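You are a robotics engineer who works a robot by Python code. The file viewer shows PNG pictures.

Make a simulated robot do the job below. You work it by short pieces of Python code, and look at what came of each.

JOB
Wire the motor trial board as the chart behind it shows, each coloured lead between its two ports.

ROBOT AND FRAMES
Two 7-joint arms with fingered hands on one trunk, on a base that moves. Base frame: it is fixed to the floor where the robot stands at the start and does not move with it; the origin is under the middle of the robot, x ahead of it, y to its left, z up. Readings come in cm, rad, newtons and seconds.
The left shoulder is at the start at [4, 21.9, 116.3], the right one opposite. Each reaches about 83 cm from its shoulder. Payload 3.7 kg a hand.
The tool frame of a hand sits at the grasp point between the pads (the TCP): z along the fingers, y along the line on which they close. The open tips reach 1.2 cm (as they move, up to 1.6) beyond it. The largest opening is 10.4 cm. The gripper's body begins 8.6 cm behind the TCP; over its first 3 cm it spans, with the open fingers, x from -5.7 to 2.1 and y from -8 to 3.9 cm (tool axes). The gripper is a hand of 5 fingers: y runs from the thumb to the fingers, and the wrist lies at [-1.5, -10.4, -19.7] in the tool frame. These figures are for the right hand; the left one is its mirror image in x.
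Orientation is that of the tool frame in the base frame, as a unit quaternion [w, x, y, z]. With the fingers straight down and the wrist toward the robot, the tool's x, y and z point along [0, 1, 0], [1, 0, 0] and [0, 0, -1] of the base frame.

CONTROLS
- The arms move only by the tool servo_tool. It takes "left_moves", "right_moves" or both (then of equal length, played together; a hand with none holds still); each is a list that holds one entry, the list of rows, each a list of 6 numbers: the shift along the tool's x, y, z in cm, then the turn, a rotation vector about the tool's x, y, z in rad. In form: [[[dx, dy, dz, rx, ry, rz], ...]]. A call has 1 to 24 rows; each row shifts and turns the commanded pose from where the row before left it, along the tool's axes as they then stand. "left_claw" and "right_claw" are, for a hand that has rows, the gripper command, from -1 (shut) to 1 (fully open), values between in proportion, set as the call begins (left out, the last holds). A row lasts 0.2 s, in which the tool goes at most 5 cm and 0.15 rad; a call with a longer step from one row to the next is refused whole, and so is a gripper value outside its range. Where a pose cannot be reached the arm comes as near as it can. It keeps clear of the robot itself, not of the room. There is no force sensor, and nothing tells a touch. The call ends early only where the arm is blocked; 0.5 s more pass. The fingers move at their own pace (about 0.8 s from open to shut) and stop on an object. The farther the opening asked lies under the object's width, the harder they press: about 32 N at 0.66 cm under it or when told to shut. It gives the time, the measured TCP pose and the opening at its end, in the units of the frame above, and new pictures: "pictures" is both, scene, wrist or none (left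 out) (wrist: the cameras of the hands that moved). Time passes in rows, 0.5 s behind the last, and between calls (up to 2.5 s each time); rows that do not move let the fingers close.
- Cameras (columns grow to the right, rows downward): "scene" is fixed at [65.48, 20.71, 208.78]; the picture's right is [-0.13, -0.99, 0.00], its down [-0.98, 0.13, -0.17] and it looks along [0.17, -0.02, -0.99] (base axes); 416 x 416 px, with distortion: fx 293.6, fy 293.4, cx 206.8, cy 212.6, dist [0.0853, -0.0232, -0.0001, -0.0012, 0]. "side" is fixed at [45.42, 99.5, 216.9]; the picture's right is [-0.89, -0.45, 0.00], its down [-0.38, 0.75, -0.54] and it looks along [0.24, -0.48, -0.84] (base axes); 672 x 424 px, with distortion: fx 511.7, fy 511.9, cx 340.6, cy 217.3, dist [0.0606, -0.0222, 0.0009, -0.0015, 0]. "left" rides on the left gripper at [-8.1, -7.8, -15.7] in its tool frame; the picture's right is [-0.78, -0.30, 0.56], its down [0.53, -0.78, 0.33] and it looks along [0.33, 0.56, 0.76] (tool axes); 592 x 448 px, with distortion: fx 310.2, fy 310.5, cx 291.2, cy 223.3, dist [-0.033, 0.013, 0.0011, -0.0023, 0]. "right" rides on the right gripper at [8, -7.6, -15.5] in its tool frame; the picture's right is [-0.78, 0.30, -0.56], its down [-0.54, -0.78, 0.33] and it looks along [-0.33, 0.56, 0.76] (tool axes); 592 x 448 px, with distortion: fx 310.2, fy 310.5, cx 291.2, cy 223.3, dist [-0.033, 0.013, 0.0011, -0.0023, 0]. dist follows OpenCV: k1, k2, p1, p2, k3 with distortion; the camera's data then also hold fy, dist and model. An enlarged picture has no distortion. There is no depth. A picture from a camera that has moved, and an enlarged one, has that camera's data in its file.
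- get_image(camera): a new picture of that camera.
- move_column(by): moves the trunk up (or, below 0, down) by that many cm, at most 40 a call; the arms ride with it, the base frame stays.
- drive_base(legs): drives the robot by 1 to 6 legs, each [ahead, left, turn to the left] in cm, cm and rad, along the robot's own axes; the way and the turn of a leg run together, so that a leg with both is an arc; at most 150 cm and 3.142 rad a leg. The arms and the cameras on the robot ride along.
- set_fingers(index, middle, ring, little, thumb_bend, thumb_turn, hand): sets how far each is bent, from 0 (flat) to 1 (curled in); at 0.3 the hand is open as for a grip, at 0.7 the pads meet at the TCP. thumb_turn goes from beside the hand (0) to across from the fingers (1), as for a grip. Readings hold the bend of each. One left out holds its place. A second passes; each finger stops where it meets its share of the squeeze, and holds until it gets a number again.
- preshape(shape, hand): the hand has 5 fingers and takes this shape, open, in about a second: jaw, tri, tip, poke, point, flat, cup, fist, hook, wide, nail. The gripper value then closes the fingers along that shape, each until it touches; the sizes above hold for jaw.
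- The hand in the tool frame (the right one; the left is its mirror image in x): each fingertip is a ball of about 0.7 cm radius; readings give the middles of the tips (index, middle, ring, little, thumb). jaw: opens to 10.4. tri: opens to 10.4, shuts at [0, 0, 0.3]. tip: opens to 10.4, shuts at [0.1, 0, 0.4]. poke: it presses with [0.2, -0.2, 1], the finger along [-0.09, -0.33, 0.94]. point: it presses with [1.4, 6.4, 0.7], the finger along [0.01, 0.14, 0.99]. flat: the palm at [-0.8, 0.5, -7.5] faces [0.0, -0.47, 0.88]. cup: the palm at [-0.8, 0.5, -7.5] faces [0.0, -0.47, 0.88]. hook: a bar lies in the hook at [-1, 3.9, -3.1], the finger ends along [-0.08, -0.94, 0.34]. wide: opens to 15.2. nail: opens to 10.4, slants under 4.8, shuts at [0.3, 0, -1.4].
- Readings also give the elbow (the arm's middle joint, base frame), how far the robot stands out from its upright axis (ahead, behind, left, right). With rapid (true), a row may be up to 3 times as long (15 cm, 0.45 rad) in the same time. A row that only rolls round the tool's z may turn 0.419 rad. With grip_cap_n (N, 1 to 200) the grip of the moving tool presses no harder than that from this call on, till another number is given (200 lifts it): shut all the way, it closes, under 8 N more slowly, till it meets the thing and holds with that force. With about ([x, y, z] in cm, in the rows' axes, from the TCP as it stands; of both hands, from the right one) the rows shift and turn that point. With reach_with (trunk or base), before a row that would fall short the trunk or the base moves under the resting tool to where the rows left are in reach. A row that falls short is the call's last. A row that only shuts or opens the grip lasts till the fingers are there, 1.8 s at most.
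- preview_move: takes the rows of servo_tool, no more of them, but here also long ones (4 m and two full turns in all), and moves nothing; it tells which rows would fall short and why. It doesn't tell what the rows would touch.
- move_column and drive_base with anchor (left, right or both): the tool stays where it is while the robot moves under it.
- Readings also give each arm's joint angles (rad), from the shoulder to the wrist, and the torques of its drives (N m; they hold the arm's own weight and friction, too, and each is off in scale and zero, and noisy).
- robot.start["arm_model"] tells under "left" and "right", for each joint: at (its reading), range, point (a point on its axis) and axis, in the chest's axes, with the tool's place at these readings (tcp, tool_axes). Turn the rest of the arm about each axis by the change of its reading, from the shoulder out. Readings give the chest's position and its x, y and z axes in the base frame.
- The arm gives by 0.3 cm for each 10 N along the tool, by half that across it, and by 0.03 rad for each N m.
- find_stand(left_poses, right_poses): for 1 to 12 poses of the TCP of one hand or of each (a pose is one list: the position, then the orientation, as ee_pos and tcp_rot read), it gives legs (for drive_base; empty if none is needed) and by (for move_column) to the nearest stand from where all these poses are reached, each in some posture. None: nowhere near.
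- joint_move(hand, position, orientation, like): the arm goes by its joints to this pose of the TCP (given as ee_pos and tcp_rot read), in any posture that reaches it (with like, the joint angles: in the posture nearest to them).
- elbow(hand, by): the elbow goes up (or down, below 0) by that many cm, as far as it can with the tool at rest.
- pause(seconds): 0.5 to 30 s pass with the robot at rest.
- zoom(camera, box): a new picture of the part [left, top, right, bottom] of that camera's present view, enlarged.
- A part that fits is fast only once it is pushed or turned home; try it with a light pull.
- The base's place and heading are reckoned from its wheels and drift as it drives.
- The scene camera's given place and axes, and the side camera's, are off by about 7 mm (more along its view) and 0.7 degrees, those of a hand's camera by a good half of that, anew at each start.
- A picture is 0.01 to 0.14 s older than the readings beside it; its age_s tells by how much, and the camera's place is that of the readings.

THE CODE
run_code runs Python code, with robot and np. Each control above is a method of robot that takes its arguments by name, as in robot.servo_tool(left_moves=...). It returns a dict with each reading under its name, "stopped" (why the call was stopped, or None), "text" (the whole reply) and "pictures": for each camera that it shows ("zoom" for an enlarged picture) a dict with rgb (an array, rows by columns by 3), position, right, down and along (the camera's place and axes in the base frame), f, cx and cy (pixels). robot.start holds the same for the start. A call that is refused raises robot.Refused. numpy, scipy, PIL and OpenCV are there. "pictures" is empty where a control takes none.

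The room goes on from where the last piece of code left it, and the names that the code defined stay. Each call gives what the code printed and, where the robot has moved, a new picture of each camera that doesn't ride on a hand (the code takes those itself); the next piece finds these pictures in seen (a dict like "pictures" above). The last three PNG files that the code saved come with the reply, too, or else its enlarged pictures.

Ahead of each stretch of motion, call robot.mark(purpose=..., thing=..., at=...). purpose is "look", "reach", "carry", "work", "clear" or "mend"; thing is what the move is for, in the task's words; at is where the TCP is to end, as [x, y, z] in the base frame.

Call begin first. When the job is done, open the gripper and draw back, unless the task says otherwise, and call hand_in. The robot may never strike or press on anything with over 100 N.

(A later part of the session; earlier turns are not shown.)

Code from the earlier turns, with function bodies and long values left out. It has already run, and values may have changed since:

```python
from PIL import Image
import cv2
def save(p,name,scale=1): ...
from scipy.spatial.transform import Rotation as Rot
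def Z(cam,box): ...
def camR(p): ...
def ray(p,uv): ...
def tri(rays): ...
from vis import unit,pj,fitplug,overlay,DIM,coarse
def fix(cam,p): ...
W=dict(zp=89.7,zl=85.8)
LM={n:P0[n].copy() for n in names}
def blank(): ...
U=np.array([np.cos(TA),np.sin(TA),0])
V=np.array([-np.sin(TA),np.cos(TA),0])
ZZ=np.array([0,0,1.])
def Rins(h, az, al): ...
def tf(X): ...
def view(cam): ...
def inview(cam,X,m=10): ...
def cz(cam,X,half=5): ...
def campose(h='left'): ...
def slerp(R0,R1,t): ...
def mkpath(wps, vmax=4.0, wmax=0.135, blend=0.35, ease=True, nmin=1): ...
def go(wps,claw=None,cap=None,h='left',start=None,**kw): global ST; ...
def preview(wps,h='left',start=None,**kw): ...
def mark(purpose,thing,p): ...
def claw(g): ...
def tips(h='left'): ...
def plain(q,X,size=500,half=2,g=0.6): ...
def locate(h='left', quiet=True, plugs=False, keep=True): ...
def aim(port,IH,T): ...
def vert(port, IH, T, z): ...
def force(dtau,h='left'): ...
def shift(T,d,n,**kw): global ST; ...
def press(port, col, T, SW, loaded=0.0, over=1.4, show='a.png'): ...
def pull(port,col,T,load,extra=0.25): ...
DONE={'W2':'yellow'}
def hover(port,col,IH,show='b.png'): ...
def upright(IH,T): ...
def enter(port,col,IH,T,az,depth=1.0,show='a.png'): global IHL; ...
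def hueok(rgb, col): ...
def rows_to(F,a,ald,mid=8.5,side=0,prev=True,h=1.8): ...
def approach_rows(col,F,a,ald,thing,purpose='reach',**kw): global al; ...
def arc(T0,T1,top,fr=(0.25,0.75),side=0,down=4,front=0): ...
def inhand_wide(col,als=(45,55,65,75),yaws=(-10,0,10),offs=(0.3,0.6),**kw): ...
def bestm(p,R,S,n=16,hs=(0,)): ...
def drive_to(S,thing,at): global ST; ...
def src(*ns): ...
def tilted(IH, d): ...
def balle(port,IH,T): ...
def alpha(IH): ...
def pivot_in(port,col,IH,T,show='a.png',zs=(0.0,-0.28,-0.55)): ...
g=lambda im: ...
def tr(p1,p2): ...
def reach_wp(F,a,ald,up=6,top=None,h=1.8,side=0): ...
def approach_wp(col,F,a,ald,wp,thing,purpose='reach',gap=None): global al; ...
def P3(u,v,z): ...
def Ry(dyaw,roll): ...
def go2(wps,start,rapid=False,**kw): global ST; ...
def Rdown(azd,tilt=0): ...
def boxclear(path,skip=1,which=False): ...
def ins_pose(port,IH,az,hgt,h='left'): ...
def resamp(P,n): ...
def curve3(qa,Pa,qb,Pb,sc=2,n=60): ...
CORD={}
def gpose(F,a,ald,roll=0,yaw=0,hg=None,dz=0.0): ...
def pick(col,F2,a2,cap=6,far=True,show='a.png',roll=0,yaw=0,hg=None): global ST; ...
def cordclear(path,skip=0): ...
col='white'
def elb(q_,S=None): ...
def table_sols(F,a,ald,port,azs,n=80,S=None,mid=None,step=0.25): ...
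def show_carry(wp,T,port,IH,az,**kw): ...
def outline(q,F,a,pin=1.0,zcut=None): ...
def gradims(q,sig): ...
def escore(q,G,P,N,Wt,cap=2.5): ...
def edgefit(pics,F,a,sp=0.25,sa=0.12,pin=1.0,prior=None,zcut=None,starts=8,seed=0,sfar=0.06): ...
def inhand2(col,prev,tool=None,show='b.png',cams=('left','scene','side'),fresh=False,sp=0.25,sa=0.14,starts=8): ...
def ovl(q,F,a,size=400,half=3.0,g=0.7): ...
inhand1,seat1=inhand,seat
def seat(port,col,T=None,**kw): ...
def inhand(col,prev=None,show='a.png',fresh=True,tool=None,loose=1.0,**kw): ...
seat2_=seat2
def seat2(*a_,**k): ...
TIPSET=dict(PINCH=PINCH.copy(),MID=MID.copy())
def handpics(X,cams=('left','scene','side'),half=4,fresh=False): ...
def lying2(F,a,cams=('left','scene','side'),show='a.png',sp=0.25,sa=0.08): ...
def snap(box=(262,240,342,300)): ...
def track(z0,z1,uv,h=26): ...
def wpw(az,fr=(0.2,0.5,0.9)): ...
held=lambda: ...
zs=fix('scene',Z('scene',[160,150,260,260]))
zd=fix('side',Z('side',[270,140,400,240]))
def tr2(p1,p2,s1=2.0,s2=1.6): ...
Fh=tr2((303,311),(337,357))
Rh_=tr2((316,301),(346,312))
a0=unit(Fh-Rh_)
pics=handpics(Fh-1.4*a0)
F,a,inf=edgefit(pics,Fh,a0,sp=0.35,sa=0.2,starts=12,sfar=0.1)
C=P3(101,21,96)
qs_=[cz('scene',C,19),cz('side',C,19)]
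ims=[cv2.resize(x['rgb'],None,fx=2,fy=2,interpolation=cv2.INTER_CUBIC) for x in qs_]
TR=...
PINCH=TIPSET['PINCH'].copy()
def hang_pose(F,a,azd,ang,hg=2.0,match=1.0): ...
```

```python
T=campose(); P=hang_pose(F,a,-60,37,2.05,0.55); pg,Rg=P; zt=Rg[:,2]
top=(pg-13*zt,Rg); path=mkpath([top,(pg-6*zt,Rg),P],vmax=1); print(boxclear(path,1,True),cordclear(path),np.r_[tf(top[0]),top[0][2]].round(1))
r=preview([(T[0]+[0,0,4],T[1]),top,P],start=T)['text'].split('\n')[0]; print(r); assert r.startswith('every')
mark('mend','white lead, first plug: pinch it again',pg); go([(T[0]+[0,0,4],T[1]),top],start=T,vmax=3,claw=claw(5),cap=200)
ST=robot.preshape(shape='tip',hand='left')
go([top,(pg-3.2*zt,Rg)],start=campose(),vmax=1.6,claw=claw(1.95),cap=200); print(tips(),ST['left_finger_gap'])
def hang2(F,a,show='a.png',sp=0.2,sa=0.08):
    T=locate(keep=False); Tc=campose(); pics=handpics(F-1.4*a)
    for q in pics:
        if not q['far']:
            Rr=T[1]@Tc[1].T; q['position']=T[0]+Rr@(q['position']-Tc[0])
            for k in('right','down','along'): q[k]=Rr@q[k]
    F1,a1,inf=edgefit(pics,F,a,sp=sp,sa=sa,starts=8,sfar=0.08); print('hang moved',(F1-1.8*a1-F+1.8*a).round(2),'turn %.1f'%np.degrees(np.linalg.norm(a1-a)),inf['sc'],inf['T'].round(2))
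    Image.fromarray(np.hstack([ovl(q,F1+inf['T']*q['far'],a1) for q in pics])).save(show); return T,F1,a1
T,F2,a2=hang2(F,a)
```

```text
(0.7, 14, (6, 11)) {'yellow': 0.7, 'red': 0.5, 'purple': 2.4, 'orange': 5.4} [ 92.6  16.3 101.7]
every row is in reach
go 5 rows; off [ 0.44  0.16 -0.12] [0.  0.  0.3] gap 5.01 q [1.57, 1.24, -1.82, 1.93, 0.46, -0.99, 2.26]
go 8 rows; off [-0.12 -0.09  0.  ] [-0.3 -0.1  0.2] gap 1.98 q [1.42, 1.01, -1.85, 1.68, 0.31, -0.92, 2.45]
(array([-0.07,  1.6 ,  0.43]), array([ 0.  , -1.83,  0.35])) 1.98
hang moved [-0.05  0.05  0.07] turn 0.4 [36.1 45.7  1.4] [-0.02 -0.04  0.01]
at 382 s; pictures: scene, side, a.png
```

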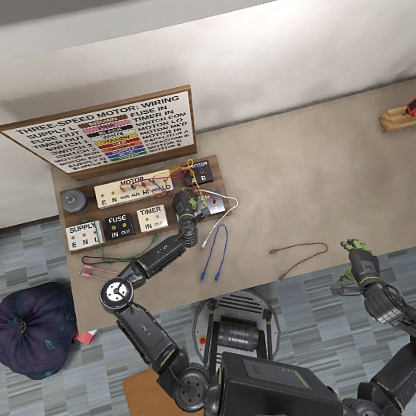

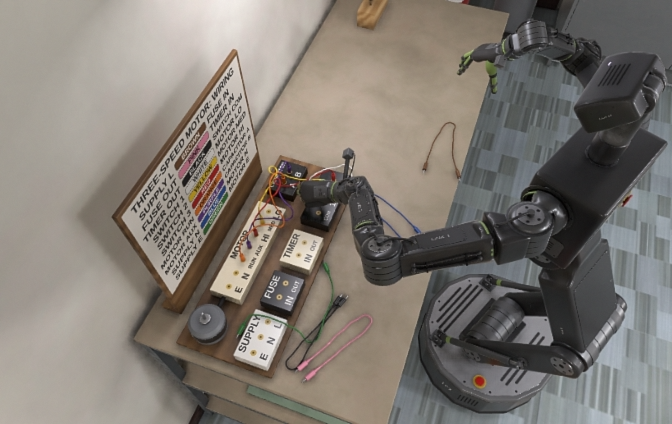

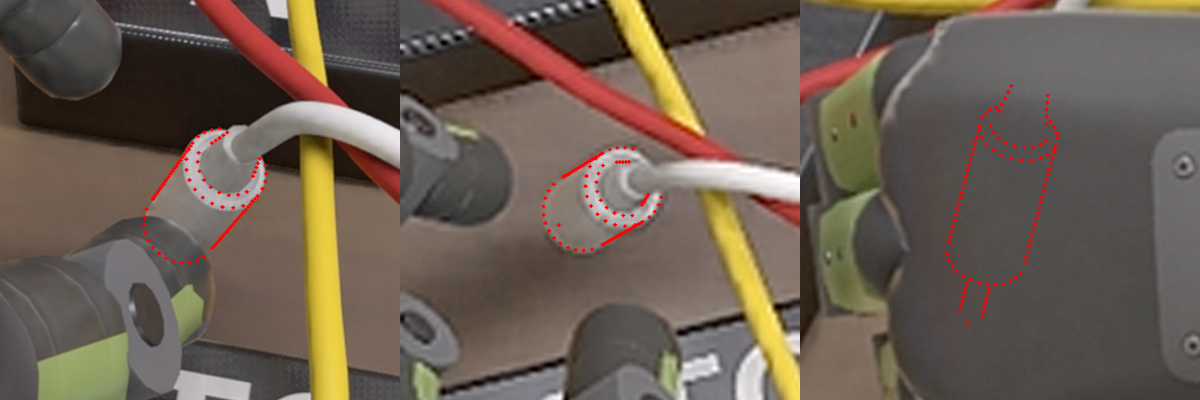

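```python
pg,Rg=hang_pose(F2,a2,-60,37,2.0,0.55); pg=pg+0.12*Rg[:,1]; tq=np.array(ST['left_joint torques'])
go([(pg-1.5*Rg[:,2],Rg),(pg,Rg)],start=T,vmax=0.9,blend=0.2); print(force(np.array(ST['left_joint torques'])-tq),tips())
T,F3,a3=hang2(F2,a2,sp=0.15,sa=0.06); nn=unit(T[1][:,2]-a3*(a3@T[1][:,2])); e=T[0]+T[1]@PINCH-(F3-2.0*a3); print('pinch beyond axis %.2f side %.2f along %.2f'%(e@nn,e@T[1][:,1],e@a3))
d=-(e@nn-0.02)*nn if abs(e@nn-0.02)>0.08 else np.zeros(3)
if np.any(d): shift(T,d,1)
ST=robot.servo_tool(left_moves=[[[0.]*6]],left_claw=-1,grip_cap_n=16); print(tips(),ST['left_finger_gap'])
al=np.radians(46); IH=inhand2(col,(T[1].T@(F3-T[0]-d),T[1].T@a3),fresh=True,show='b.png',cams=('left','scene'))
```

```text
go 5 rows; off [-0.01  0.12 -0.02] [ 0.1  0.3 -0.2] gap 1.98 q [1.36, 0.92, -1.85, 1.55, 0.27, -0.86, 2.48]
[ 1.3 -0.6 -1.3] (array([-0.07,  1.6 ,  0.43]), array([ 0.02, -1.71,  0.27]))
locate ['W1'] corr [-0.05  0.01 -0.01] sd [0.02 0.04 0.09] res 0.1
hang moved [ 0.   -0.01  0.01] turn 0.4 [34.8 36.8  1.2] [-0.01 -0.05  0.  ]
pinch beyond axis -0.01 side 0.15 along 0.02
(array([-0.1 ,  0.97,  0.33]), array([-0.06, -1.12,  0.22])) 0.92
inhand2 al 45.4 yaw 3.5 h 1.96 off 0.06 y 0.08 tip [2.36 0.22 2.6 ] [-0.    0.    0.01] [22.6 41.3] [-65.8, -65.1, -65.0, -64.2]
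at 385 s; pictures: scene, side, a.png, b.png
```

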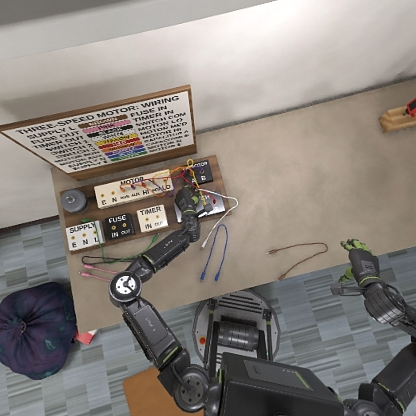

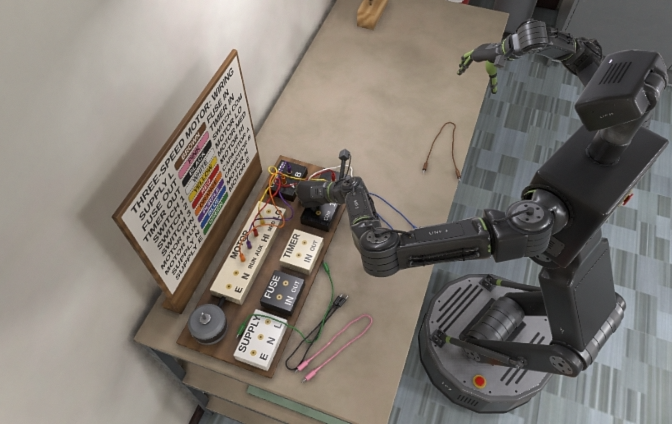

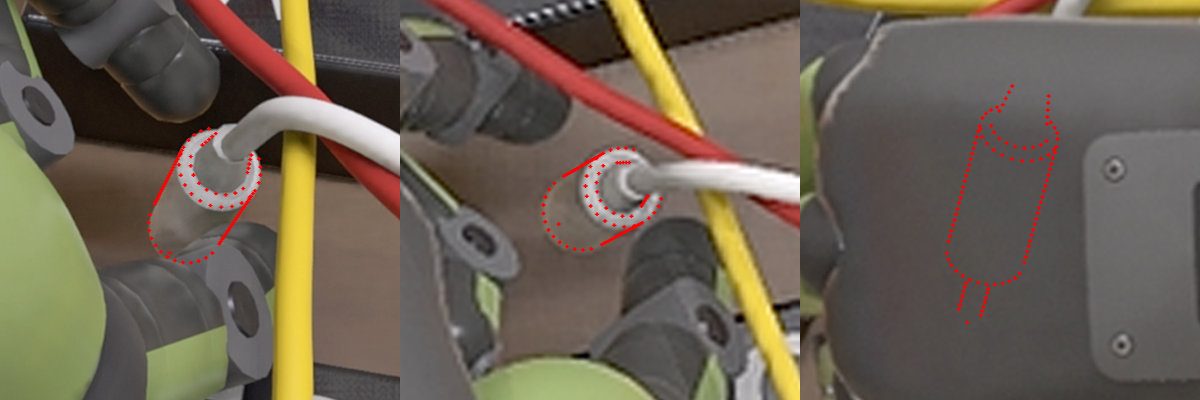

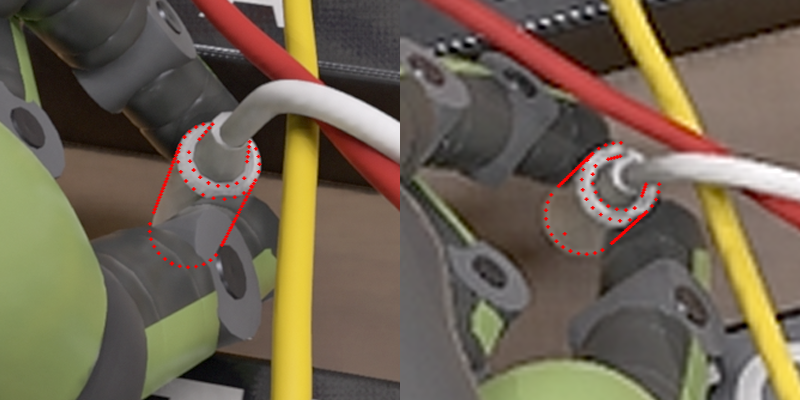

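```python
port='ML'; T=campose()
for az in (-10,0,10): print(az,boxclear([ins_pose(port,IH,az,1.0),ins_pose(port,IH,az,-1.8)],1,True))
az=0; T1=ins_pose(port,IH,az,1.3)
wp=[(T[0]+[0,0,5]+0.5*V,T[1]),(T[0]+[0,0,12]+1*U+3*V,slerp(T[1],T1[1],0.45)),(T1[0]+[0,0,9.5],T1[1]),(T1[0]+[0,0,6.5],T1[1])]
assert show_carry(wp+[T1],T,port,IH,az,vmax=3.0,wmax=0.13)
mark('carry','white lead, first plug to MOTOR LO',T1[0]); go2(wp,T,vmax=3.0,wmax=0.13,blend=0.25); assert held()
T,IH2=hover(port,col,IH)
Image.fromarray(np.hstack([plain(cz(c,LM[port]+[0,0,5],6),LM[port]+[0,0,5],size=500,half=6,g=0.7) for c in('left','scene','side')])).save('c.png'); save(Z('scene',[130,150,260,280]),'a.png',1.8)
```

```text
-10 (0.16, 1, (10, 12))
0 (0.5, 1, (10, 12))
10 (0.95, 1, (10, 12))
0 15 e 0.00 [ 1.14  0.65 -1.22  1.04  0.31 -1.5   2.74] mg 0.27 ac 7.8 (1.37, 11, (10, 12)) {'yellow': 0.5, 'red': -0.2, 'purple': 2.4, 'orange': 0.9} every row is in reach
go2 13 rows; off [ 0.03  0.42 -0.05] gap 0.96 clock 388.0 q [ 1.5   0.74 -1.68  1.16  0.65 -1.52  2.84] (array([-0.11,  0.94,  0.4 ]), array([-0.06, -1.12,  0.22]))
inhand2 al 38.8 yaw 12.2 h 2.05 off 0.01 y 0.17 tip [2.02 0.81 2.92] [ 0.02  0.02 -0.05] [26.6 34.  30.3] [-92.4, -91.4, -91.3, -91.3]
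aim ML tip-port u 0.52 v 0.80 z 7.76  lean u 6.4 v 8.7
at 388 s; pictures: scene, side, b.png, c.png, a.png
```

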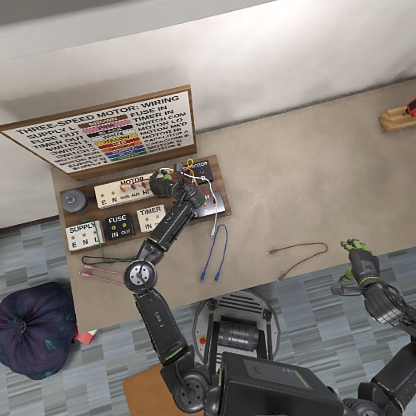

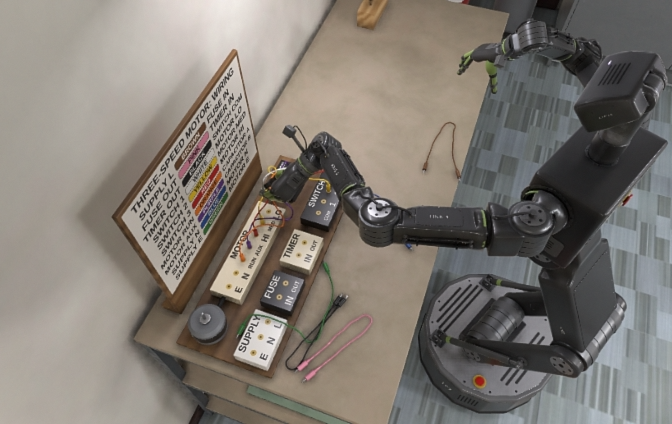

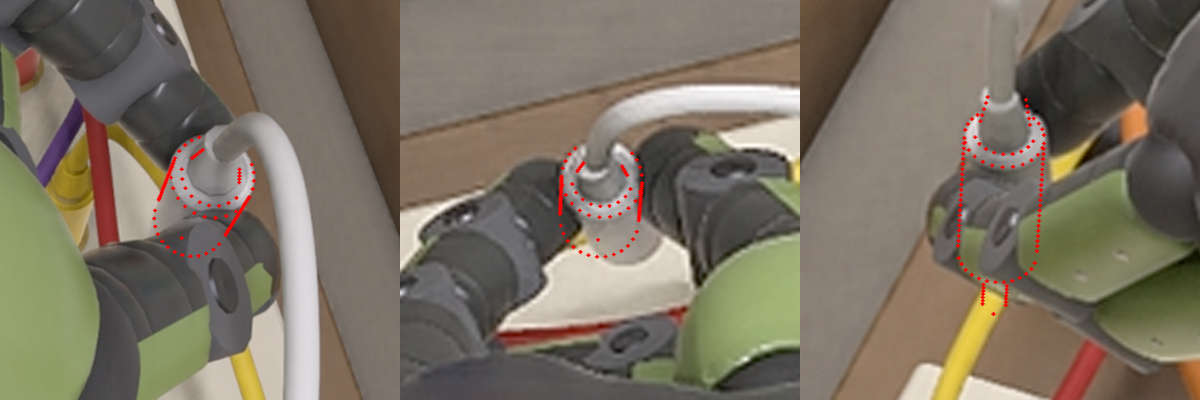

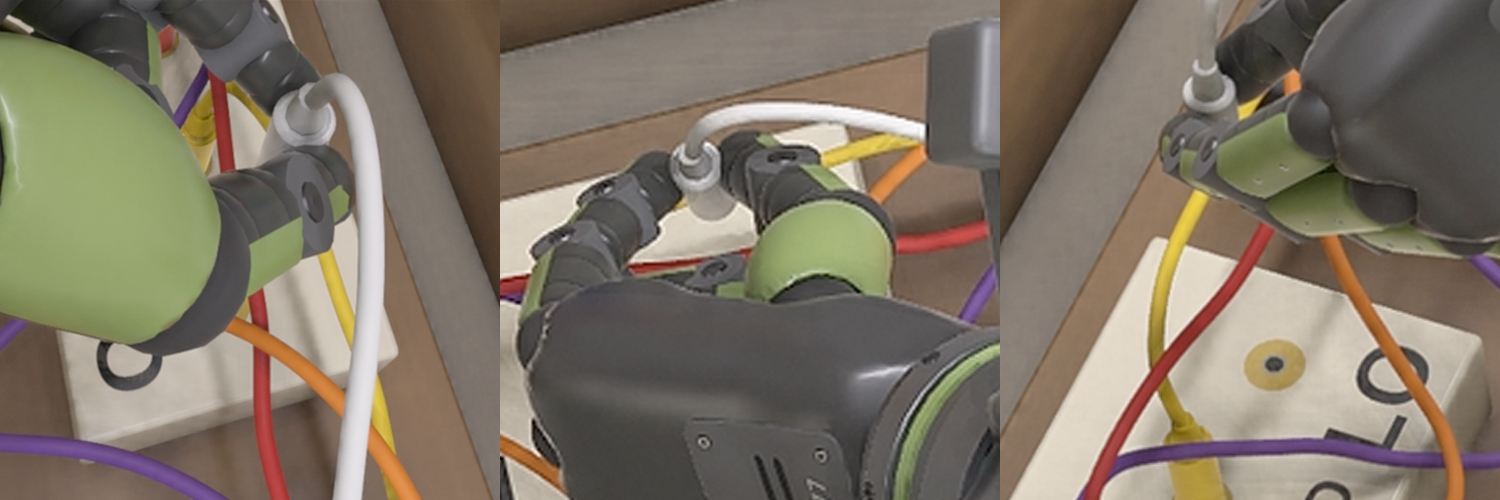

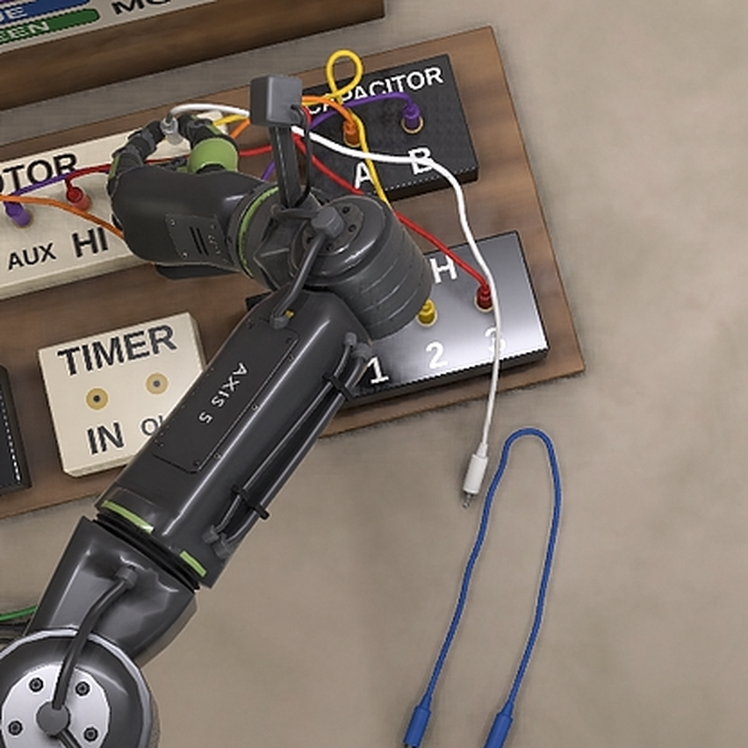

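```python
def handcaps():
    ti,th=tips(); A=lambda *x:np.array(x,float); di=ti+A(0,1.0,-1.5); ip=th+A(-0.05,-1.0,-1.8)
    return [(ti,di,0.68),(di,A(-0.2,3.0,-3.4),0.8),(A(-0.2,3.0,-3.4),A(-1.2,3.3,-7),0.95),(th,ip,0.72),(ip,A(-0.5,-3.2,-4),0.95),(A(-0.8,-3.6,-5),A(-1,-4,-7),1.6),
            (A(1,2.4,-2.6),A(0.9,-0.1,-3.2),0.85),(A(1,2.4,-2.6),A(0.8,3.2,-7),1.0),(A(2.6,2.4,-3.3),A(2.6,0,-4),0.85),(A(2.6,2.4,-3.3),A(2.7,2.8,-7.5),1.0),(A(4.2,2.3,-4.2),A(4.6,2,-8),0.95),(A(4.2,2.3,-4.2),A(3.9,0,-5),0.8),
            (A(-0.6,2.2,-7.5),A(-0.2,-4,-12.5),1.7),(A(1.6,2.2,-7.8),A(1.5,-4,-12.5),1.9),(A(3.8,1.5,-8.2),A(3.5,-4,-12.5),1.8),(A(1.5,-5,-13.5),A(1.5,-10.4,-19.7),3.3)]
def visible(q,P,T):
    C=T[1].T@(q['position']-T[0]); Pt=(P-T[0])@T[1]; d=C-Pt; L=np.linalg.norm(d,axis=1); d/=L[:,None]; ok=np.ones(len(P),bool)
    for A_,B_,r in handcaps():
        for t in np.linspace(0,1,max(3,int(np.linalg.norm(B_-A_)/r*2)+1)):
            w=A_+t*(B_-A_)-Pt; s=(w*d).sum(1); ok&=~((s>0.15)&(s<L)&(np.linalg.norm(w-s[:,None]*d,axis=1)<r))
    return ok
outline0=outline
def outline(q,F,a,pin=1.0,zcut=None):
    P,N,Wt=outline0(q,F,a,pin,zcut); C=q['position']; d=unit(F-1.4*a-C)
    if a@d>0.3:
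        n=unit(np.cross(a,d)); m=np.cross(n,a); m=m*np.sign(m@-d); ex=[]
        for s,r,ts,w in ((3.56,0.27,np.linspace(-80,80,7),0.5),(2.76,0.39,np.linspace(-75,75,7),0.4)):
            for t in np.radians(ts): e=np.cos(t)*m+np.sin(t)*n; ex.append((F-s*a+r*e,unit(np.cross(np.cross(a,e),d)),w))
        P=np.vstack([P,[x[0] for x in ex]]); N=np.vstack([N,[x[1] for x in ex]]); Wt=np.r_[Wt,[x[2] for x in ex]]
    if q.get('hand') is not None: Wt=Wt*visible(q,P,q['hand'])
    return P,N,Wt
def handpics(X,cams=('left','scene','side'),half=4,fresh=False):
    if fresh: view('left')
    pics=[]; Tc=campose()
    for c in cams:
        if not inview(c,X): continue
        q=dict(cz(c,X,half)); q['far']=int(c!='left'); q.pop('E',None); q['ign']=None; q['hand']=Tc; pics.append(q)
    return pics
escore.__defaults__=(1.5,)
def ovl(q,F,a,size=400,half=3.0,g=0.7):
    X=F-1.2*a; im=plain(q,X,size=size,half=half,g=g).copy(); ppc=q['f']/((X-q['position'])@camR(q)[:,2]); c=pj(q,X)[0]; s=size/(2*half*ppc); P,N,Wt=outline(q,F,a)
    for uv,w in zip((pj(q,np.vstack([P,F+1.42*a]))-c)*s+size/2,np.r_[Wt,0]): cv2.circle(im,(int(round(uv[0]*4)),int(round(uv[1]*4))),5 if w else 3,(255,0,0) if w else (0,200,255),-1,cv2.LINE_AA,2)
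    return im
IH2=inhand2(col,IH,tool=T,show='b.png',sp=0.2,sa=0.1,starts=14); aim(port,IH2,T)
```

```text
inhand2 al 43.4 yaw 3.6 h 1.97 off 0.06 y 0.11 tip [2.28 0.23 2.72] [ 0.    0.01 -0.02] [35.8 38.3 30.5] [-107.7, -107.4, -107.0, -107.0]
aim ML tip-port u 0.21 v 0.21 z 7.75  lean u 2.0 v 0.0
at 388 s; pictures: b.png
```

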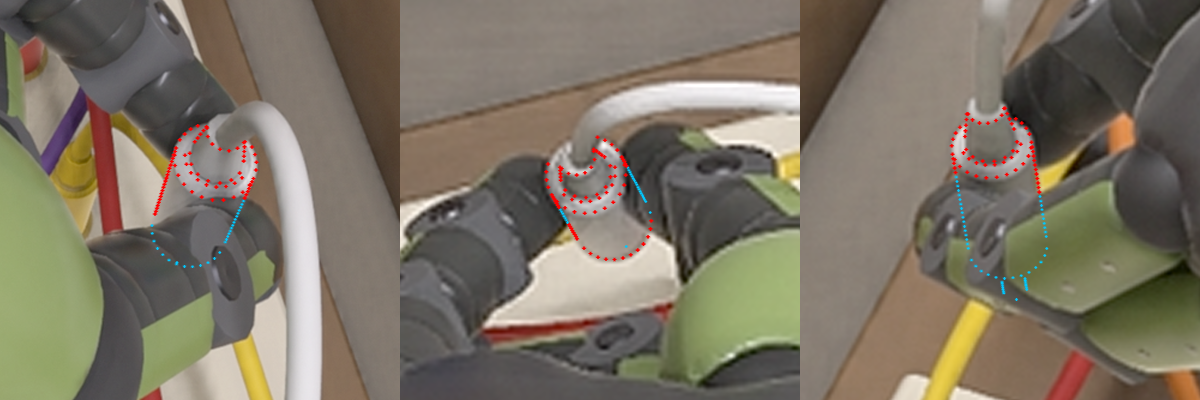

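```python
ims=[]
for c in ('left','scene','side'):
    Xc=LM[port]+[0,0,4]; q_=cz(c,Xc,7); im=plain(q_,Xc,size=520,half=7,g=0.75).copy(); ppc=q_['f']/((Xc-q_['position'])@camR(q_)[:,2]); c0=pj(q_,Xc)[0]; s=520/(14*ppc)
    for k,cl in (('red',(255,120,255)),('yellow',(0,160,0)),('orange',(0,0,255))):
        for uv in (pj(q_,CORD[k])-c0)*s+260: cv2.circle(im,(int(uv[0]),int(uv[1])),2,cl,-1)
    for uv in (pj(q_,LM[port]+np.outer(np.arange(0,8.),ZZ))-c0)*s+260: cv2.drawMarker(im,(int(uv[0]),int(uv[1])),(0,255,255),cv2.MARKER_CROSS,6)
    ims.append(im)
Image.fromarray(np.hstack(ims)).save('a.png')
```

```text
at 388 s; pictures: a.png
```

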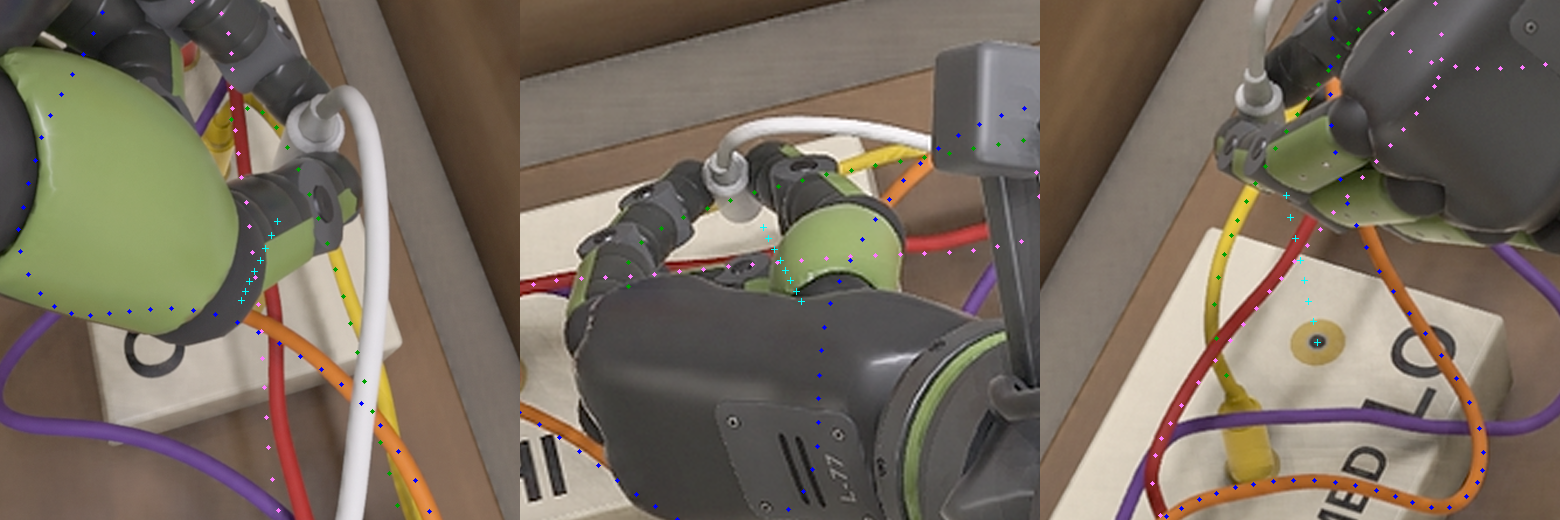

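```python
Ru=upright(IH2,T); Tu=(None,Ru); pA,_=vert(port,IH2,Tu,5.5); pB,_=vert(port,IH2,Tu,2.3); pC,_=vert(port,IH2,Tu,0.8)
go([(pA+0.25*U,Ru),(pB+0.3*U,Ru),(pC,Ru)],start=T,vmax=1.2,blend=0.2)
T=locate(keep=False); IH2=inhand2(col,IH2,tool=T,show='b.png',sp=0.15,sa=0.06,starts=8); aim(port,IH2,T)
Image.fromarray(np.hstack([plain(cz(c,LM[port]+[0,0,3],5),LM[port]+[0,0,3],size=500,half=5,g=0.8) for c in('left','scene','side')])).save('c.png')
```

```text
go 7 rows; off [-0.27  0.05 -0.01] [ 0.1 -0.1 -0. ] gap 0.96 q [1.38, 0.68, -1.7, 1.05, 0.64, -1.43, 2.89]
inhand2 al 43.6 yaw 2.9 h 1.97 off 0.07 y 0.11 tip [2.29 0.19 2.71] [ 0.01  0.02 -0.01] [35.2 28.8 28.2] [-94.8, -94.2, -93.9, -93.7]
aim ML tip-port u -0.18 v -0.11 z 0.73  lean u -0.1 v -0.7
at 390 s; pictures: scene, side, b.png, c.png
```

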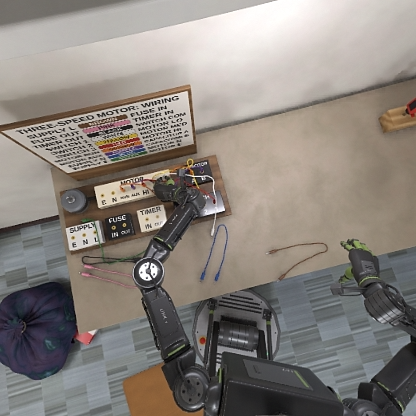

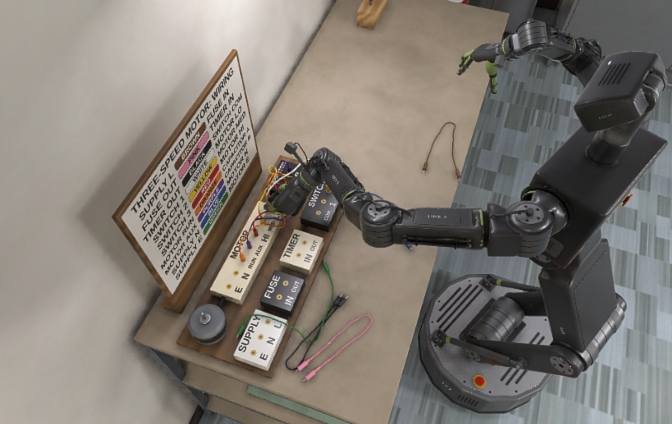

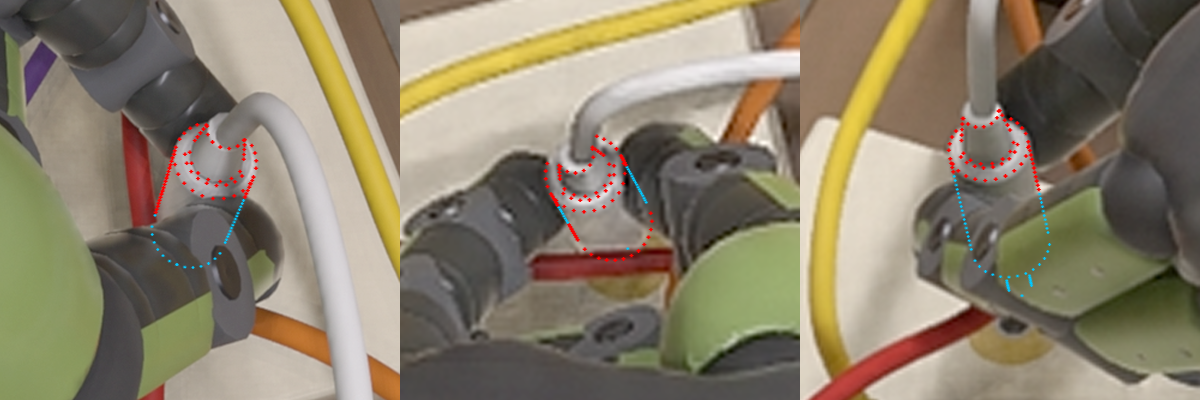

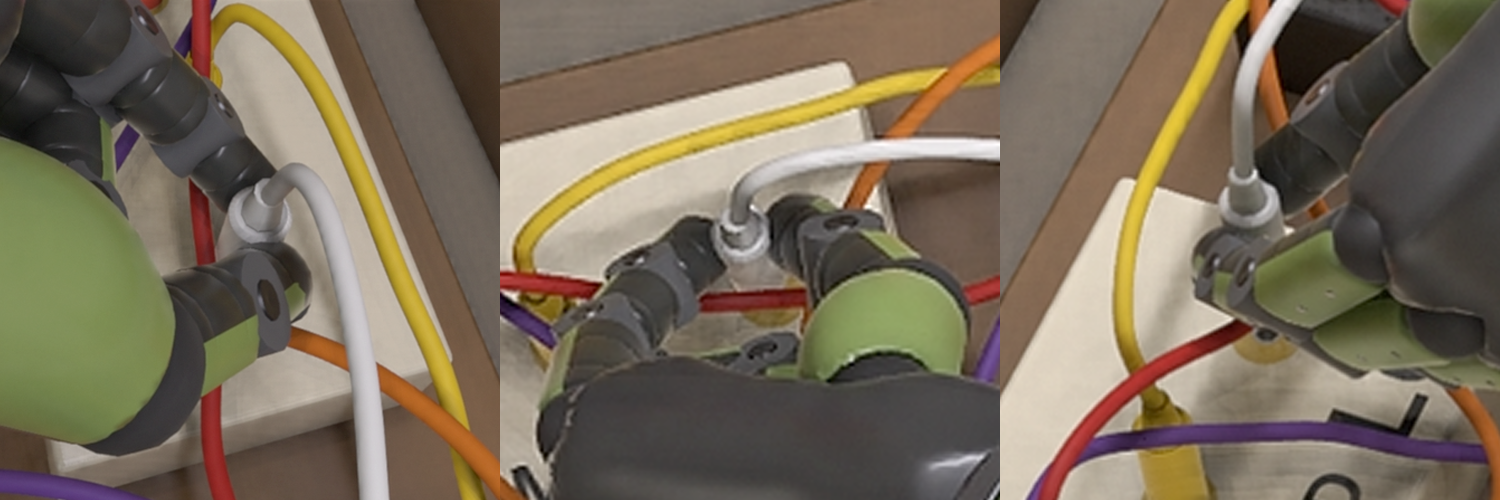

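```python
T,SW=enter(port,col,IH2,T,az,depth=1.05)
Image.fromarray(np.hstack([plain(cz(c,LM[port]+[0,0,2],4),LM[port]+[0,0,2],size=500,half=4,g=0.8) for c in('left','scene','side')])).save('c.png')
```

```text
go 1 rows; off [-0.03  0.26  0.05] [0.1 0.1 0. ] gap 0.96 q [1.38, 0.67, -1.7, 1.03, 0.64, -1.42, 2.88]
inhand2 al 43.8 yaw 4.0 h 1.96 off 0.05 y 0.13 tip [2.28 0.28 2.7 ] [0.01 0.03 0.  ] [35.6 32.4 27.2] [-95.8, -95.1, -94.1, -93.9]
aim ML tip-port u -0.03 v 0.15 z 0.38  lean u -0.4 v 0.5
go 1 rows; off [-0.09  0.01 -0.06] [ 0.1 -0.   0. ] gap 0.95 q [1.37, 0.67, -1.7, 1.03, 0.64, -1.42, 2.88]
inhand2 al 43.3 yaw 4.5 h 1.97 off 0.04 y 0.14 tip [2.26 0.32 2.74] [ 0.01  0.01 -0.  ] [36.2 29.8 28.5] [-95.8, -95.6, -95.6, -94.8]
aim ML tip-port u 0.01 v -0.05 z 0.28  lean u 0.2 v 0.9
go 3 rows; off [-0.01  0.22  0.12] [-0.  -0.1  0.1] gap 0.96 q [1.36, 0.66, -1.7, 1.01, 0.64, -1.4, 2.89]
seat2 ML white gap 1.35 at u -0.01 v -0.03 lean u 0.3 v 1.2 [35.7 38.3 22.5] [ 0.05  0.05 -0.01]
seat2 ML white gap 0.81 at u 0.02 v -0.02 lean u -1.3 v 1.6 [38.1 38.1 23.4] [ 0.01  0.03 -0.01]
force [-2.2 -0.1  8.6] pinch rel plug: fw 0.07 side 0.00 up 0.01
at 393 s; pictures: scene, side, b.png, a.png, c.png
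```

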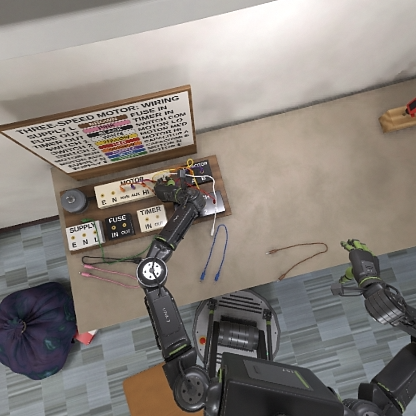

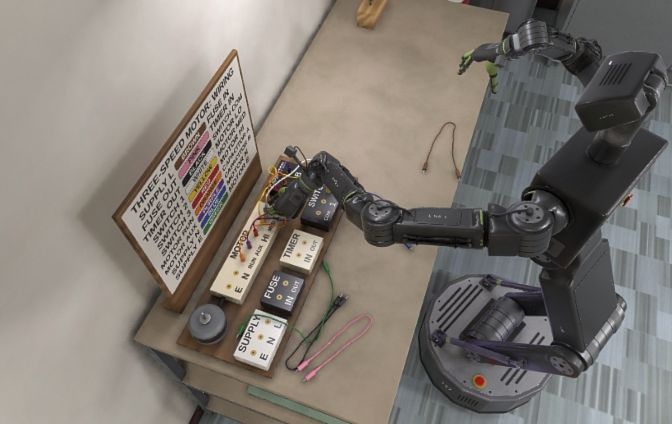

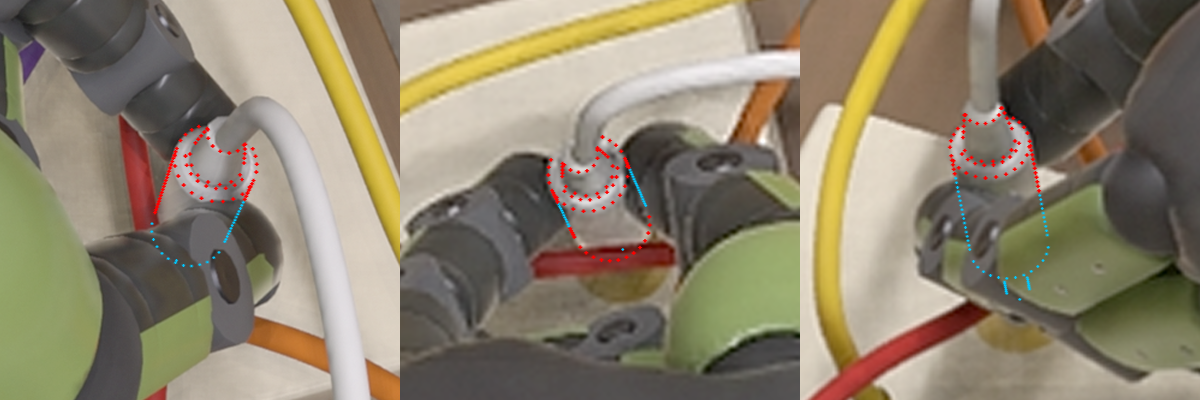

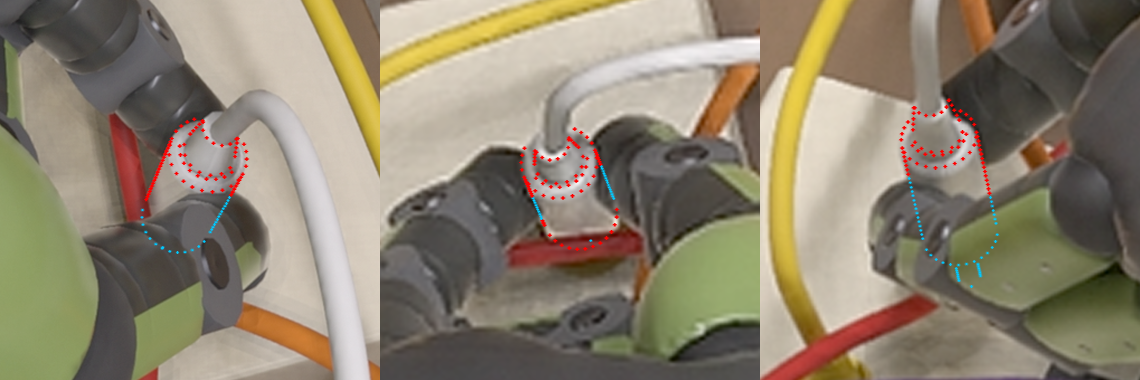

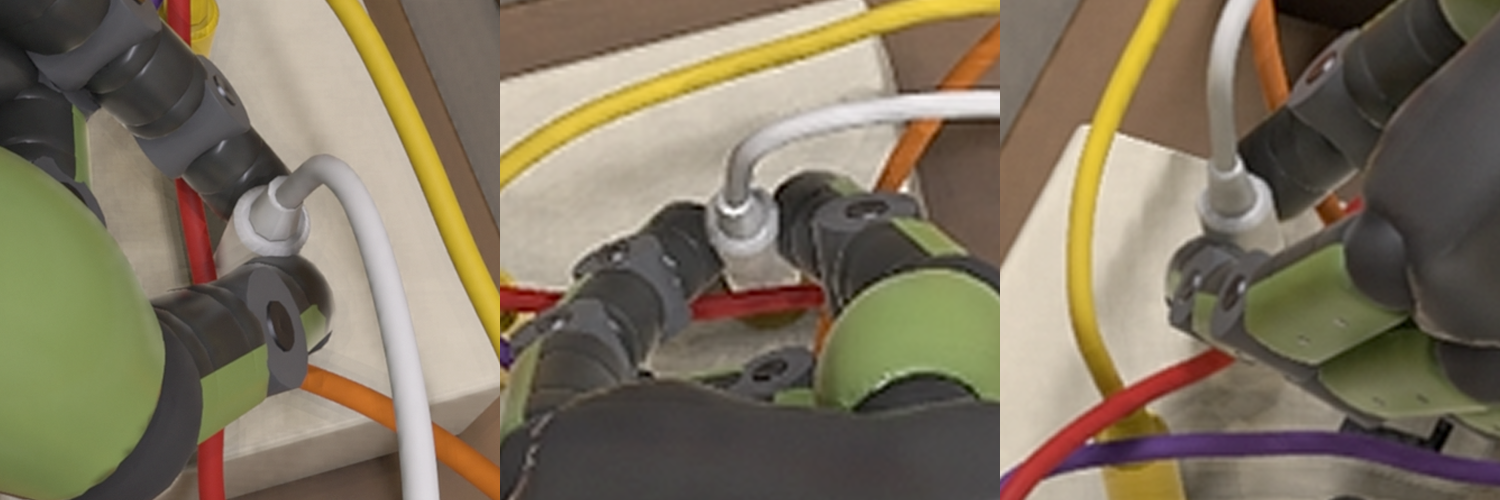

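```python
X=LM[port]; T,SW,load=press(port,col,T,SW,0.3,1.7,show='a.png'); print(tips())
if SW[0][2]-X[2]<0.2:
    T,ok=pull(port,col,T,load); print(ok)
Image.fromarray(np.hstack([plain(cz(c,LM[port]+[0,0,2],4),LM[port]+[0,0,2],size=500,half=4,g=0.8) for c in('left','scene','side')])).save('c.png')
```

```text
seat2 ML white gap 0.31 at u 0.01 v -0.01 lean u -0.1 v 0.2 [34.3 35.2 28.7] [ 0.01  0.04 -0.01]
force [-2.1 -0.5 15.9] load 1.26 pinch rel plug: fw 0.02 side -0.08 up -0.19
(array([-0.2 ,  0.93,  0.45]), array([-0.13, -1.01,  0.18]))
seat2 ML white gap 0.29 at u -0.02 v 0.00 lean u 0.1 v 0.2 [34.1 39.1 25.3] [ 0.03  0.03 -0.01]
False
at 396 s; pictures: scene, side, a.png, c.png
```

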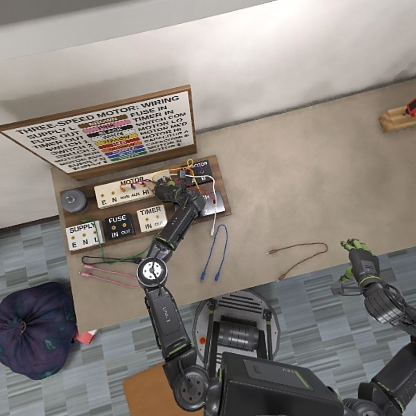

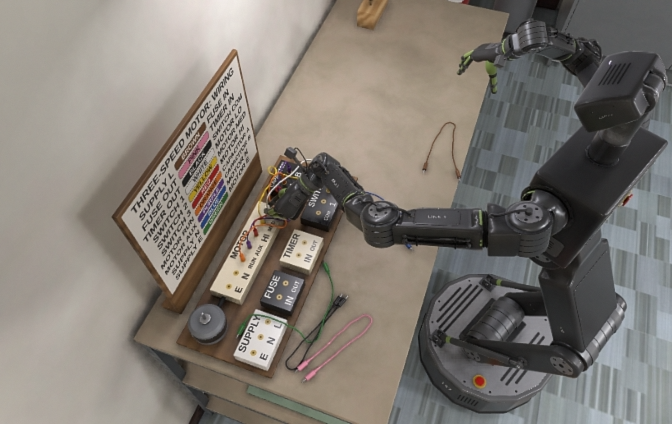

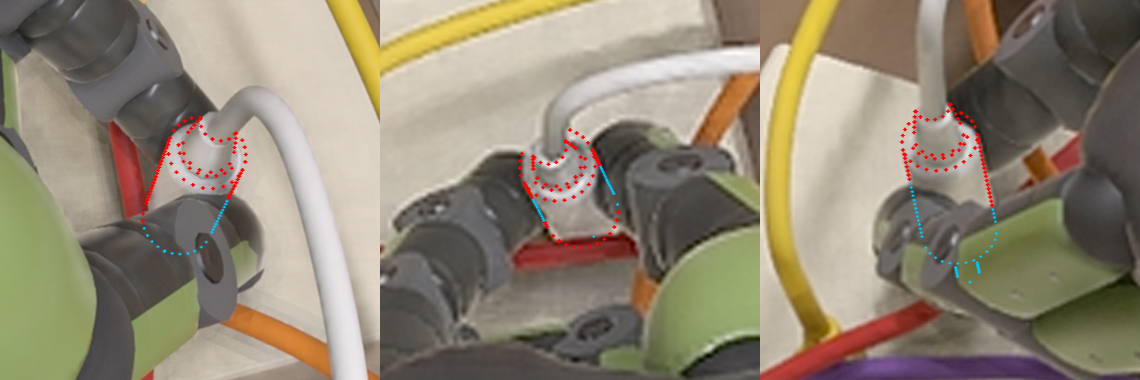

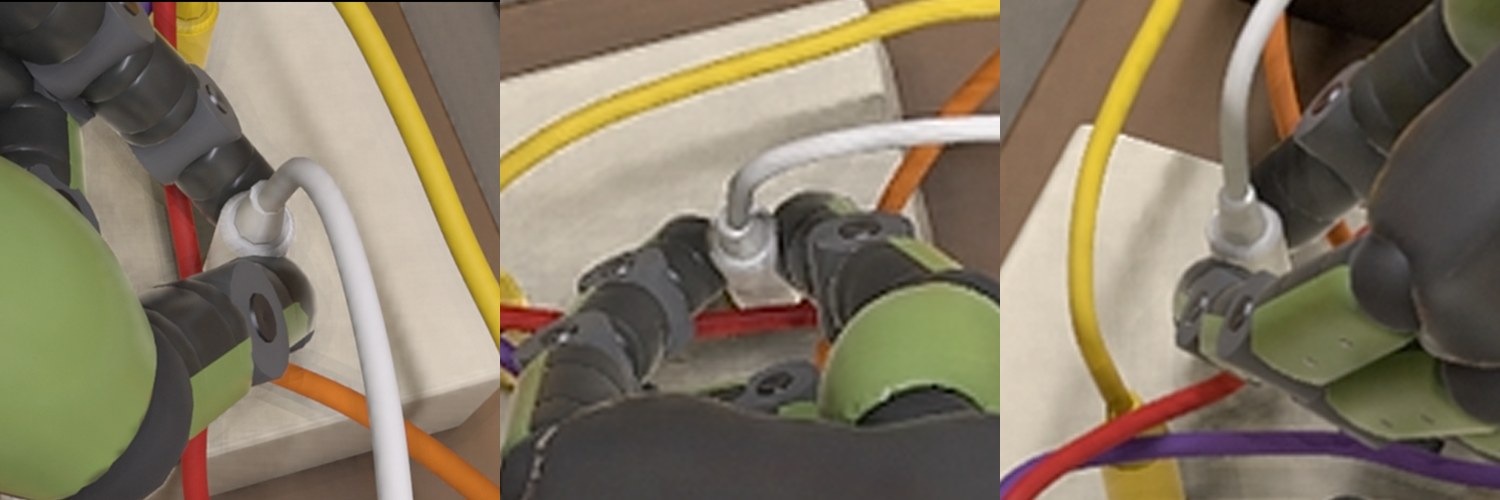

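```python
for k in ('MR','MA','MH'): seat2_(k,DONE[k],cams=('scene','side'),held=False,show=None,zs=(-1.42,))
try: seat1(port,col,T,zs=(-1.0,-1.42),show='a.png')
except Exception as ex: print(ex)
ims=[]
for c in ('left','scene','side'):
    Xc=X+[0,0,1.8]; q_=cz(c,Xc,2.5); im=plain(q_,Xc,size=560,half=2.2,g=1.3).copy(); ppc=q_['f']/((Xc-q_['position'])@camR(q_)[:,2]); c0=pj(q_,Xc)[0]; s=560/(4.4*ppc)
    t=np.linspace(0,2*np.pi,28)
    for hgt,r,cl in ((3.56,0.27,(255,0,0)),(2.76,0.454,(255,0,0)),(2.625,0.589,(0,120,255)),(0,0.589,(0,200,0))):
        for uv in (pj(q_,X+hgt*ZZ+r*np.c_[np.cos(t),np.sin(t),0*t])-c0)*s+280: cv2.circle(im,(int(uv[0]),int(uv[1])),2,cl,-1)
    ims.append(im)
Xr=LM['MR']; c='side'; Xc=Xr+[0,0,1.8]; q_=cz(c,Xc,2.5); im=plain(q_,Xc,size=560,half=2.2,g=1.0).copy(); ppc=q_['f']/((Xc-q_['position'])@camR(q_)[:,2]); c0=pj(q_,Xc)[0]; s=560/(4.4*ppc)
for hgt,r,cl in ((3.56,0.27,(255,0,0)),(2.76,0.454,(255,0,0)),(2.625,0.589,(0,120,255)),(0,0.589,(0,200,0))):
    for uv in (pj(q_,Xr+hgt*ZZ+r*np.c_[np.cos(t),np.sin(t),0*t])-c0)*s+280: cv2.circle(im,(int(uv[0]),int(uv[1])),2,cl,-1)
Image.fromarray(np.hstack(ims[1:]+[im])).save('b.png')
```

```text
seat2 MR orange gap 0.17 at u 0.00 v -0.01 lean u 0.3 v -0.3 [47.4 48.9] [ 0.  0. -0.]
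seat2 MA purple gap -0.01 at u -0.01 v 0.01 lean u -0.9 v 1.0 [48.5 49.6] [ 0.   -0.01 -0.  ]
seat2 MH red gap 0.15 at u 0.01 v 0.00 lean u 0.8 v -0.1 [46.8 50.7] [ 0.   -0.01  0.  ]
seat ML white gap -0.00 tip u -0.05 v 0.01 lean u -0.7 v -0.3 score 107 [62, 58, 42] [0.006, 0.025, 0.02] sd 0.04
at 396 s; pictures: a.png, b.png
```

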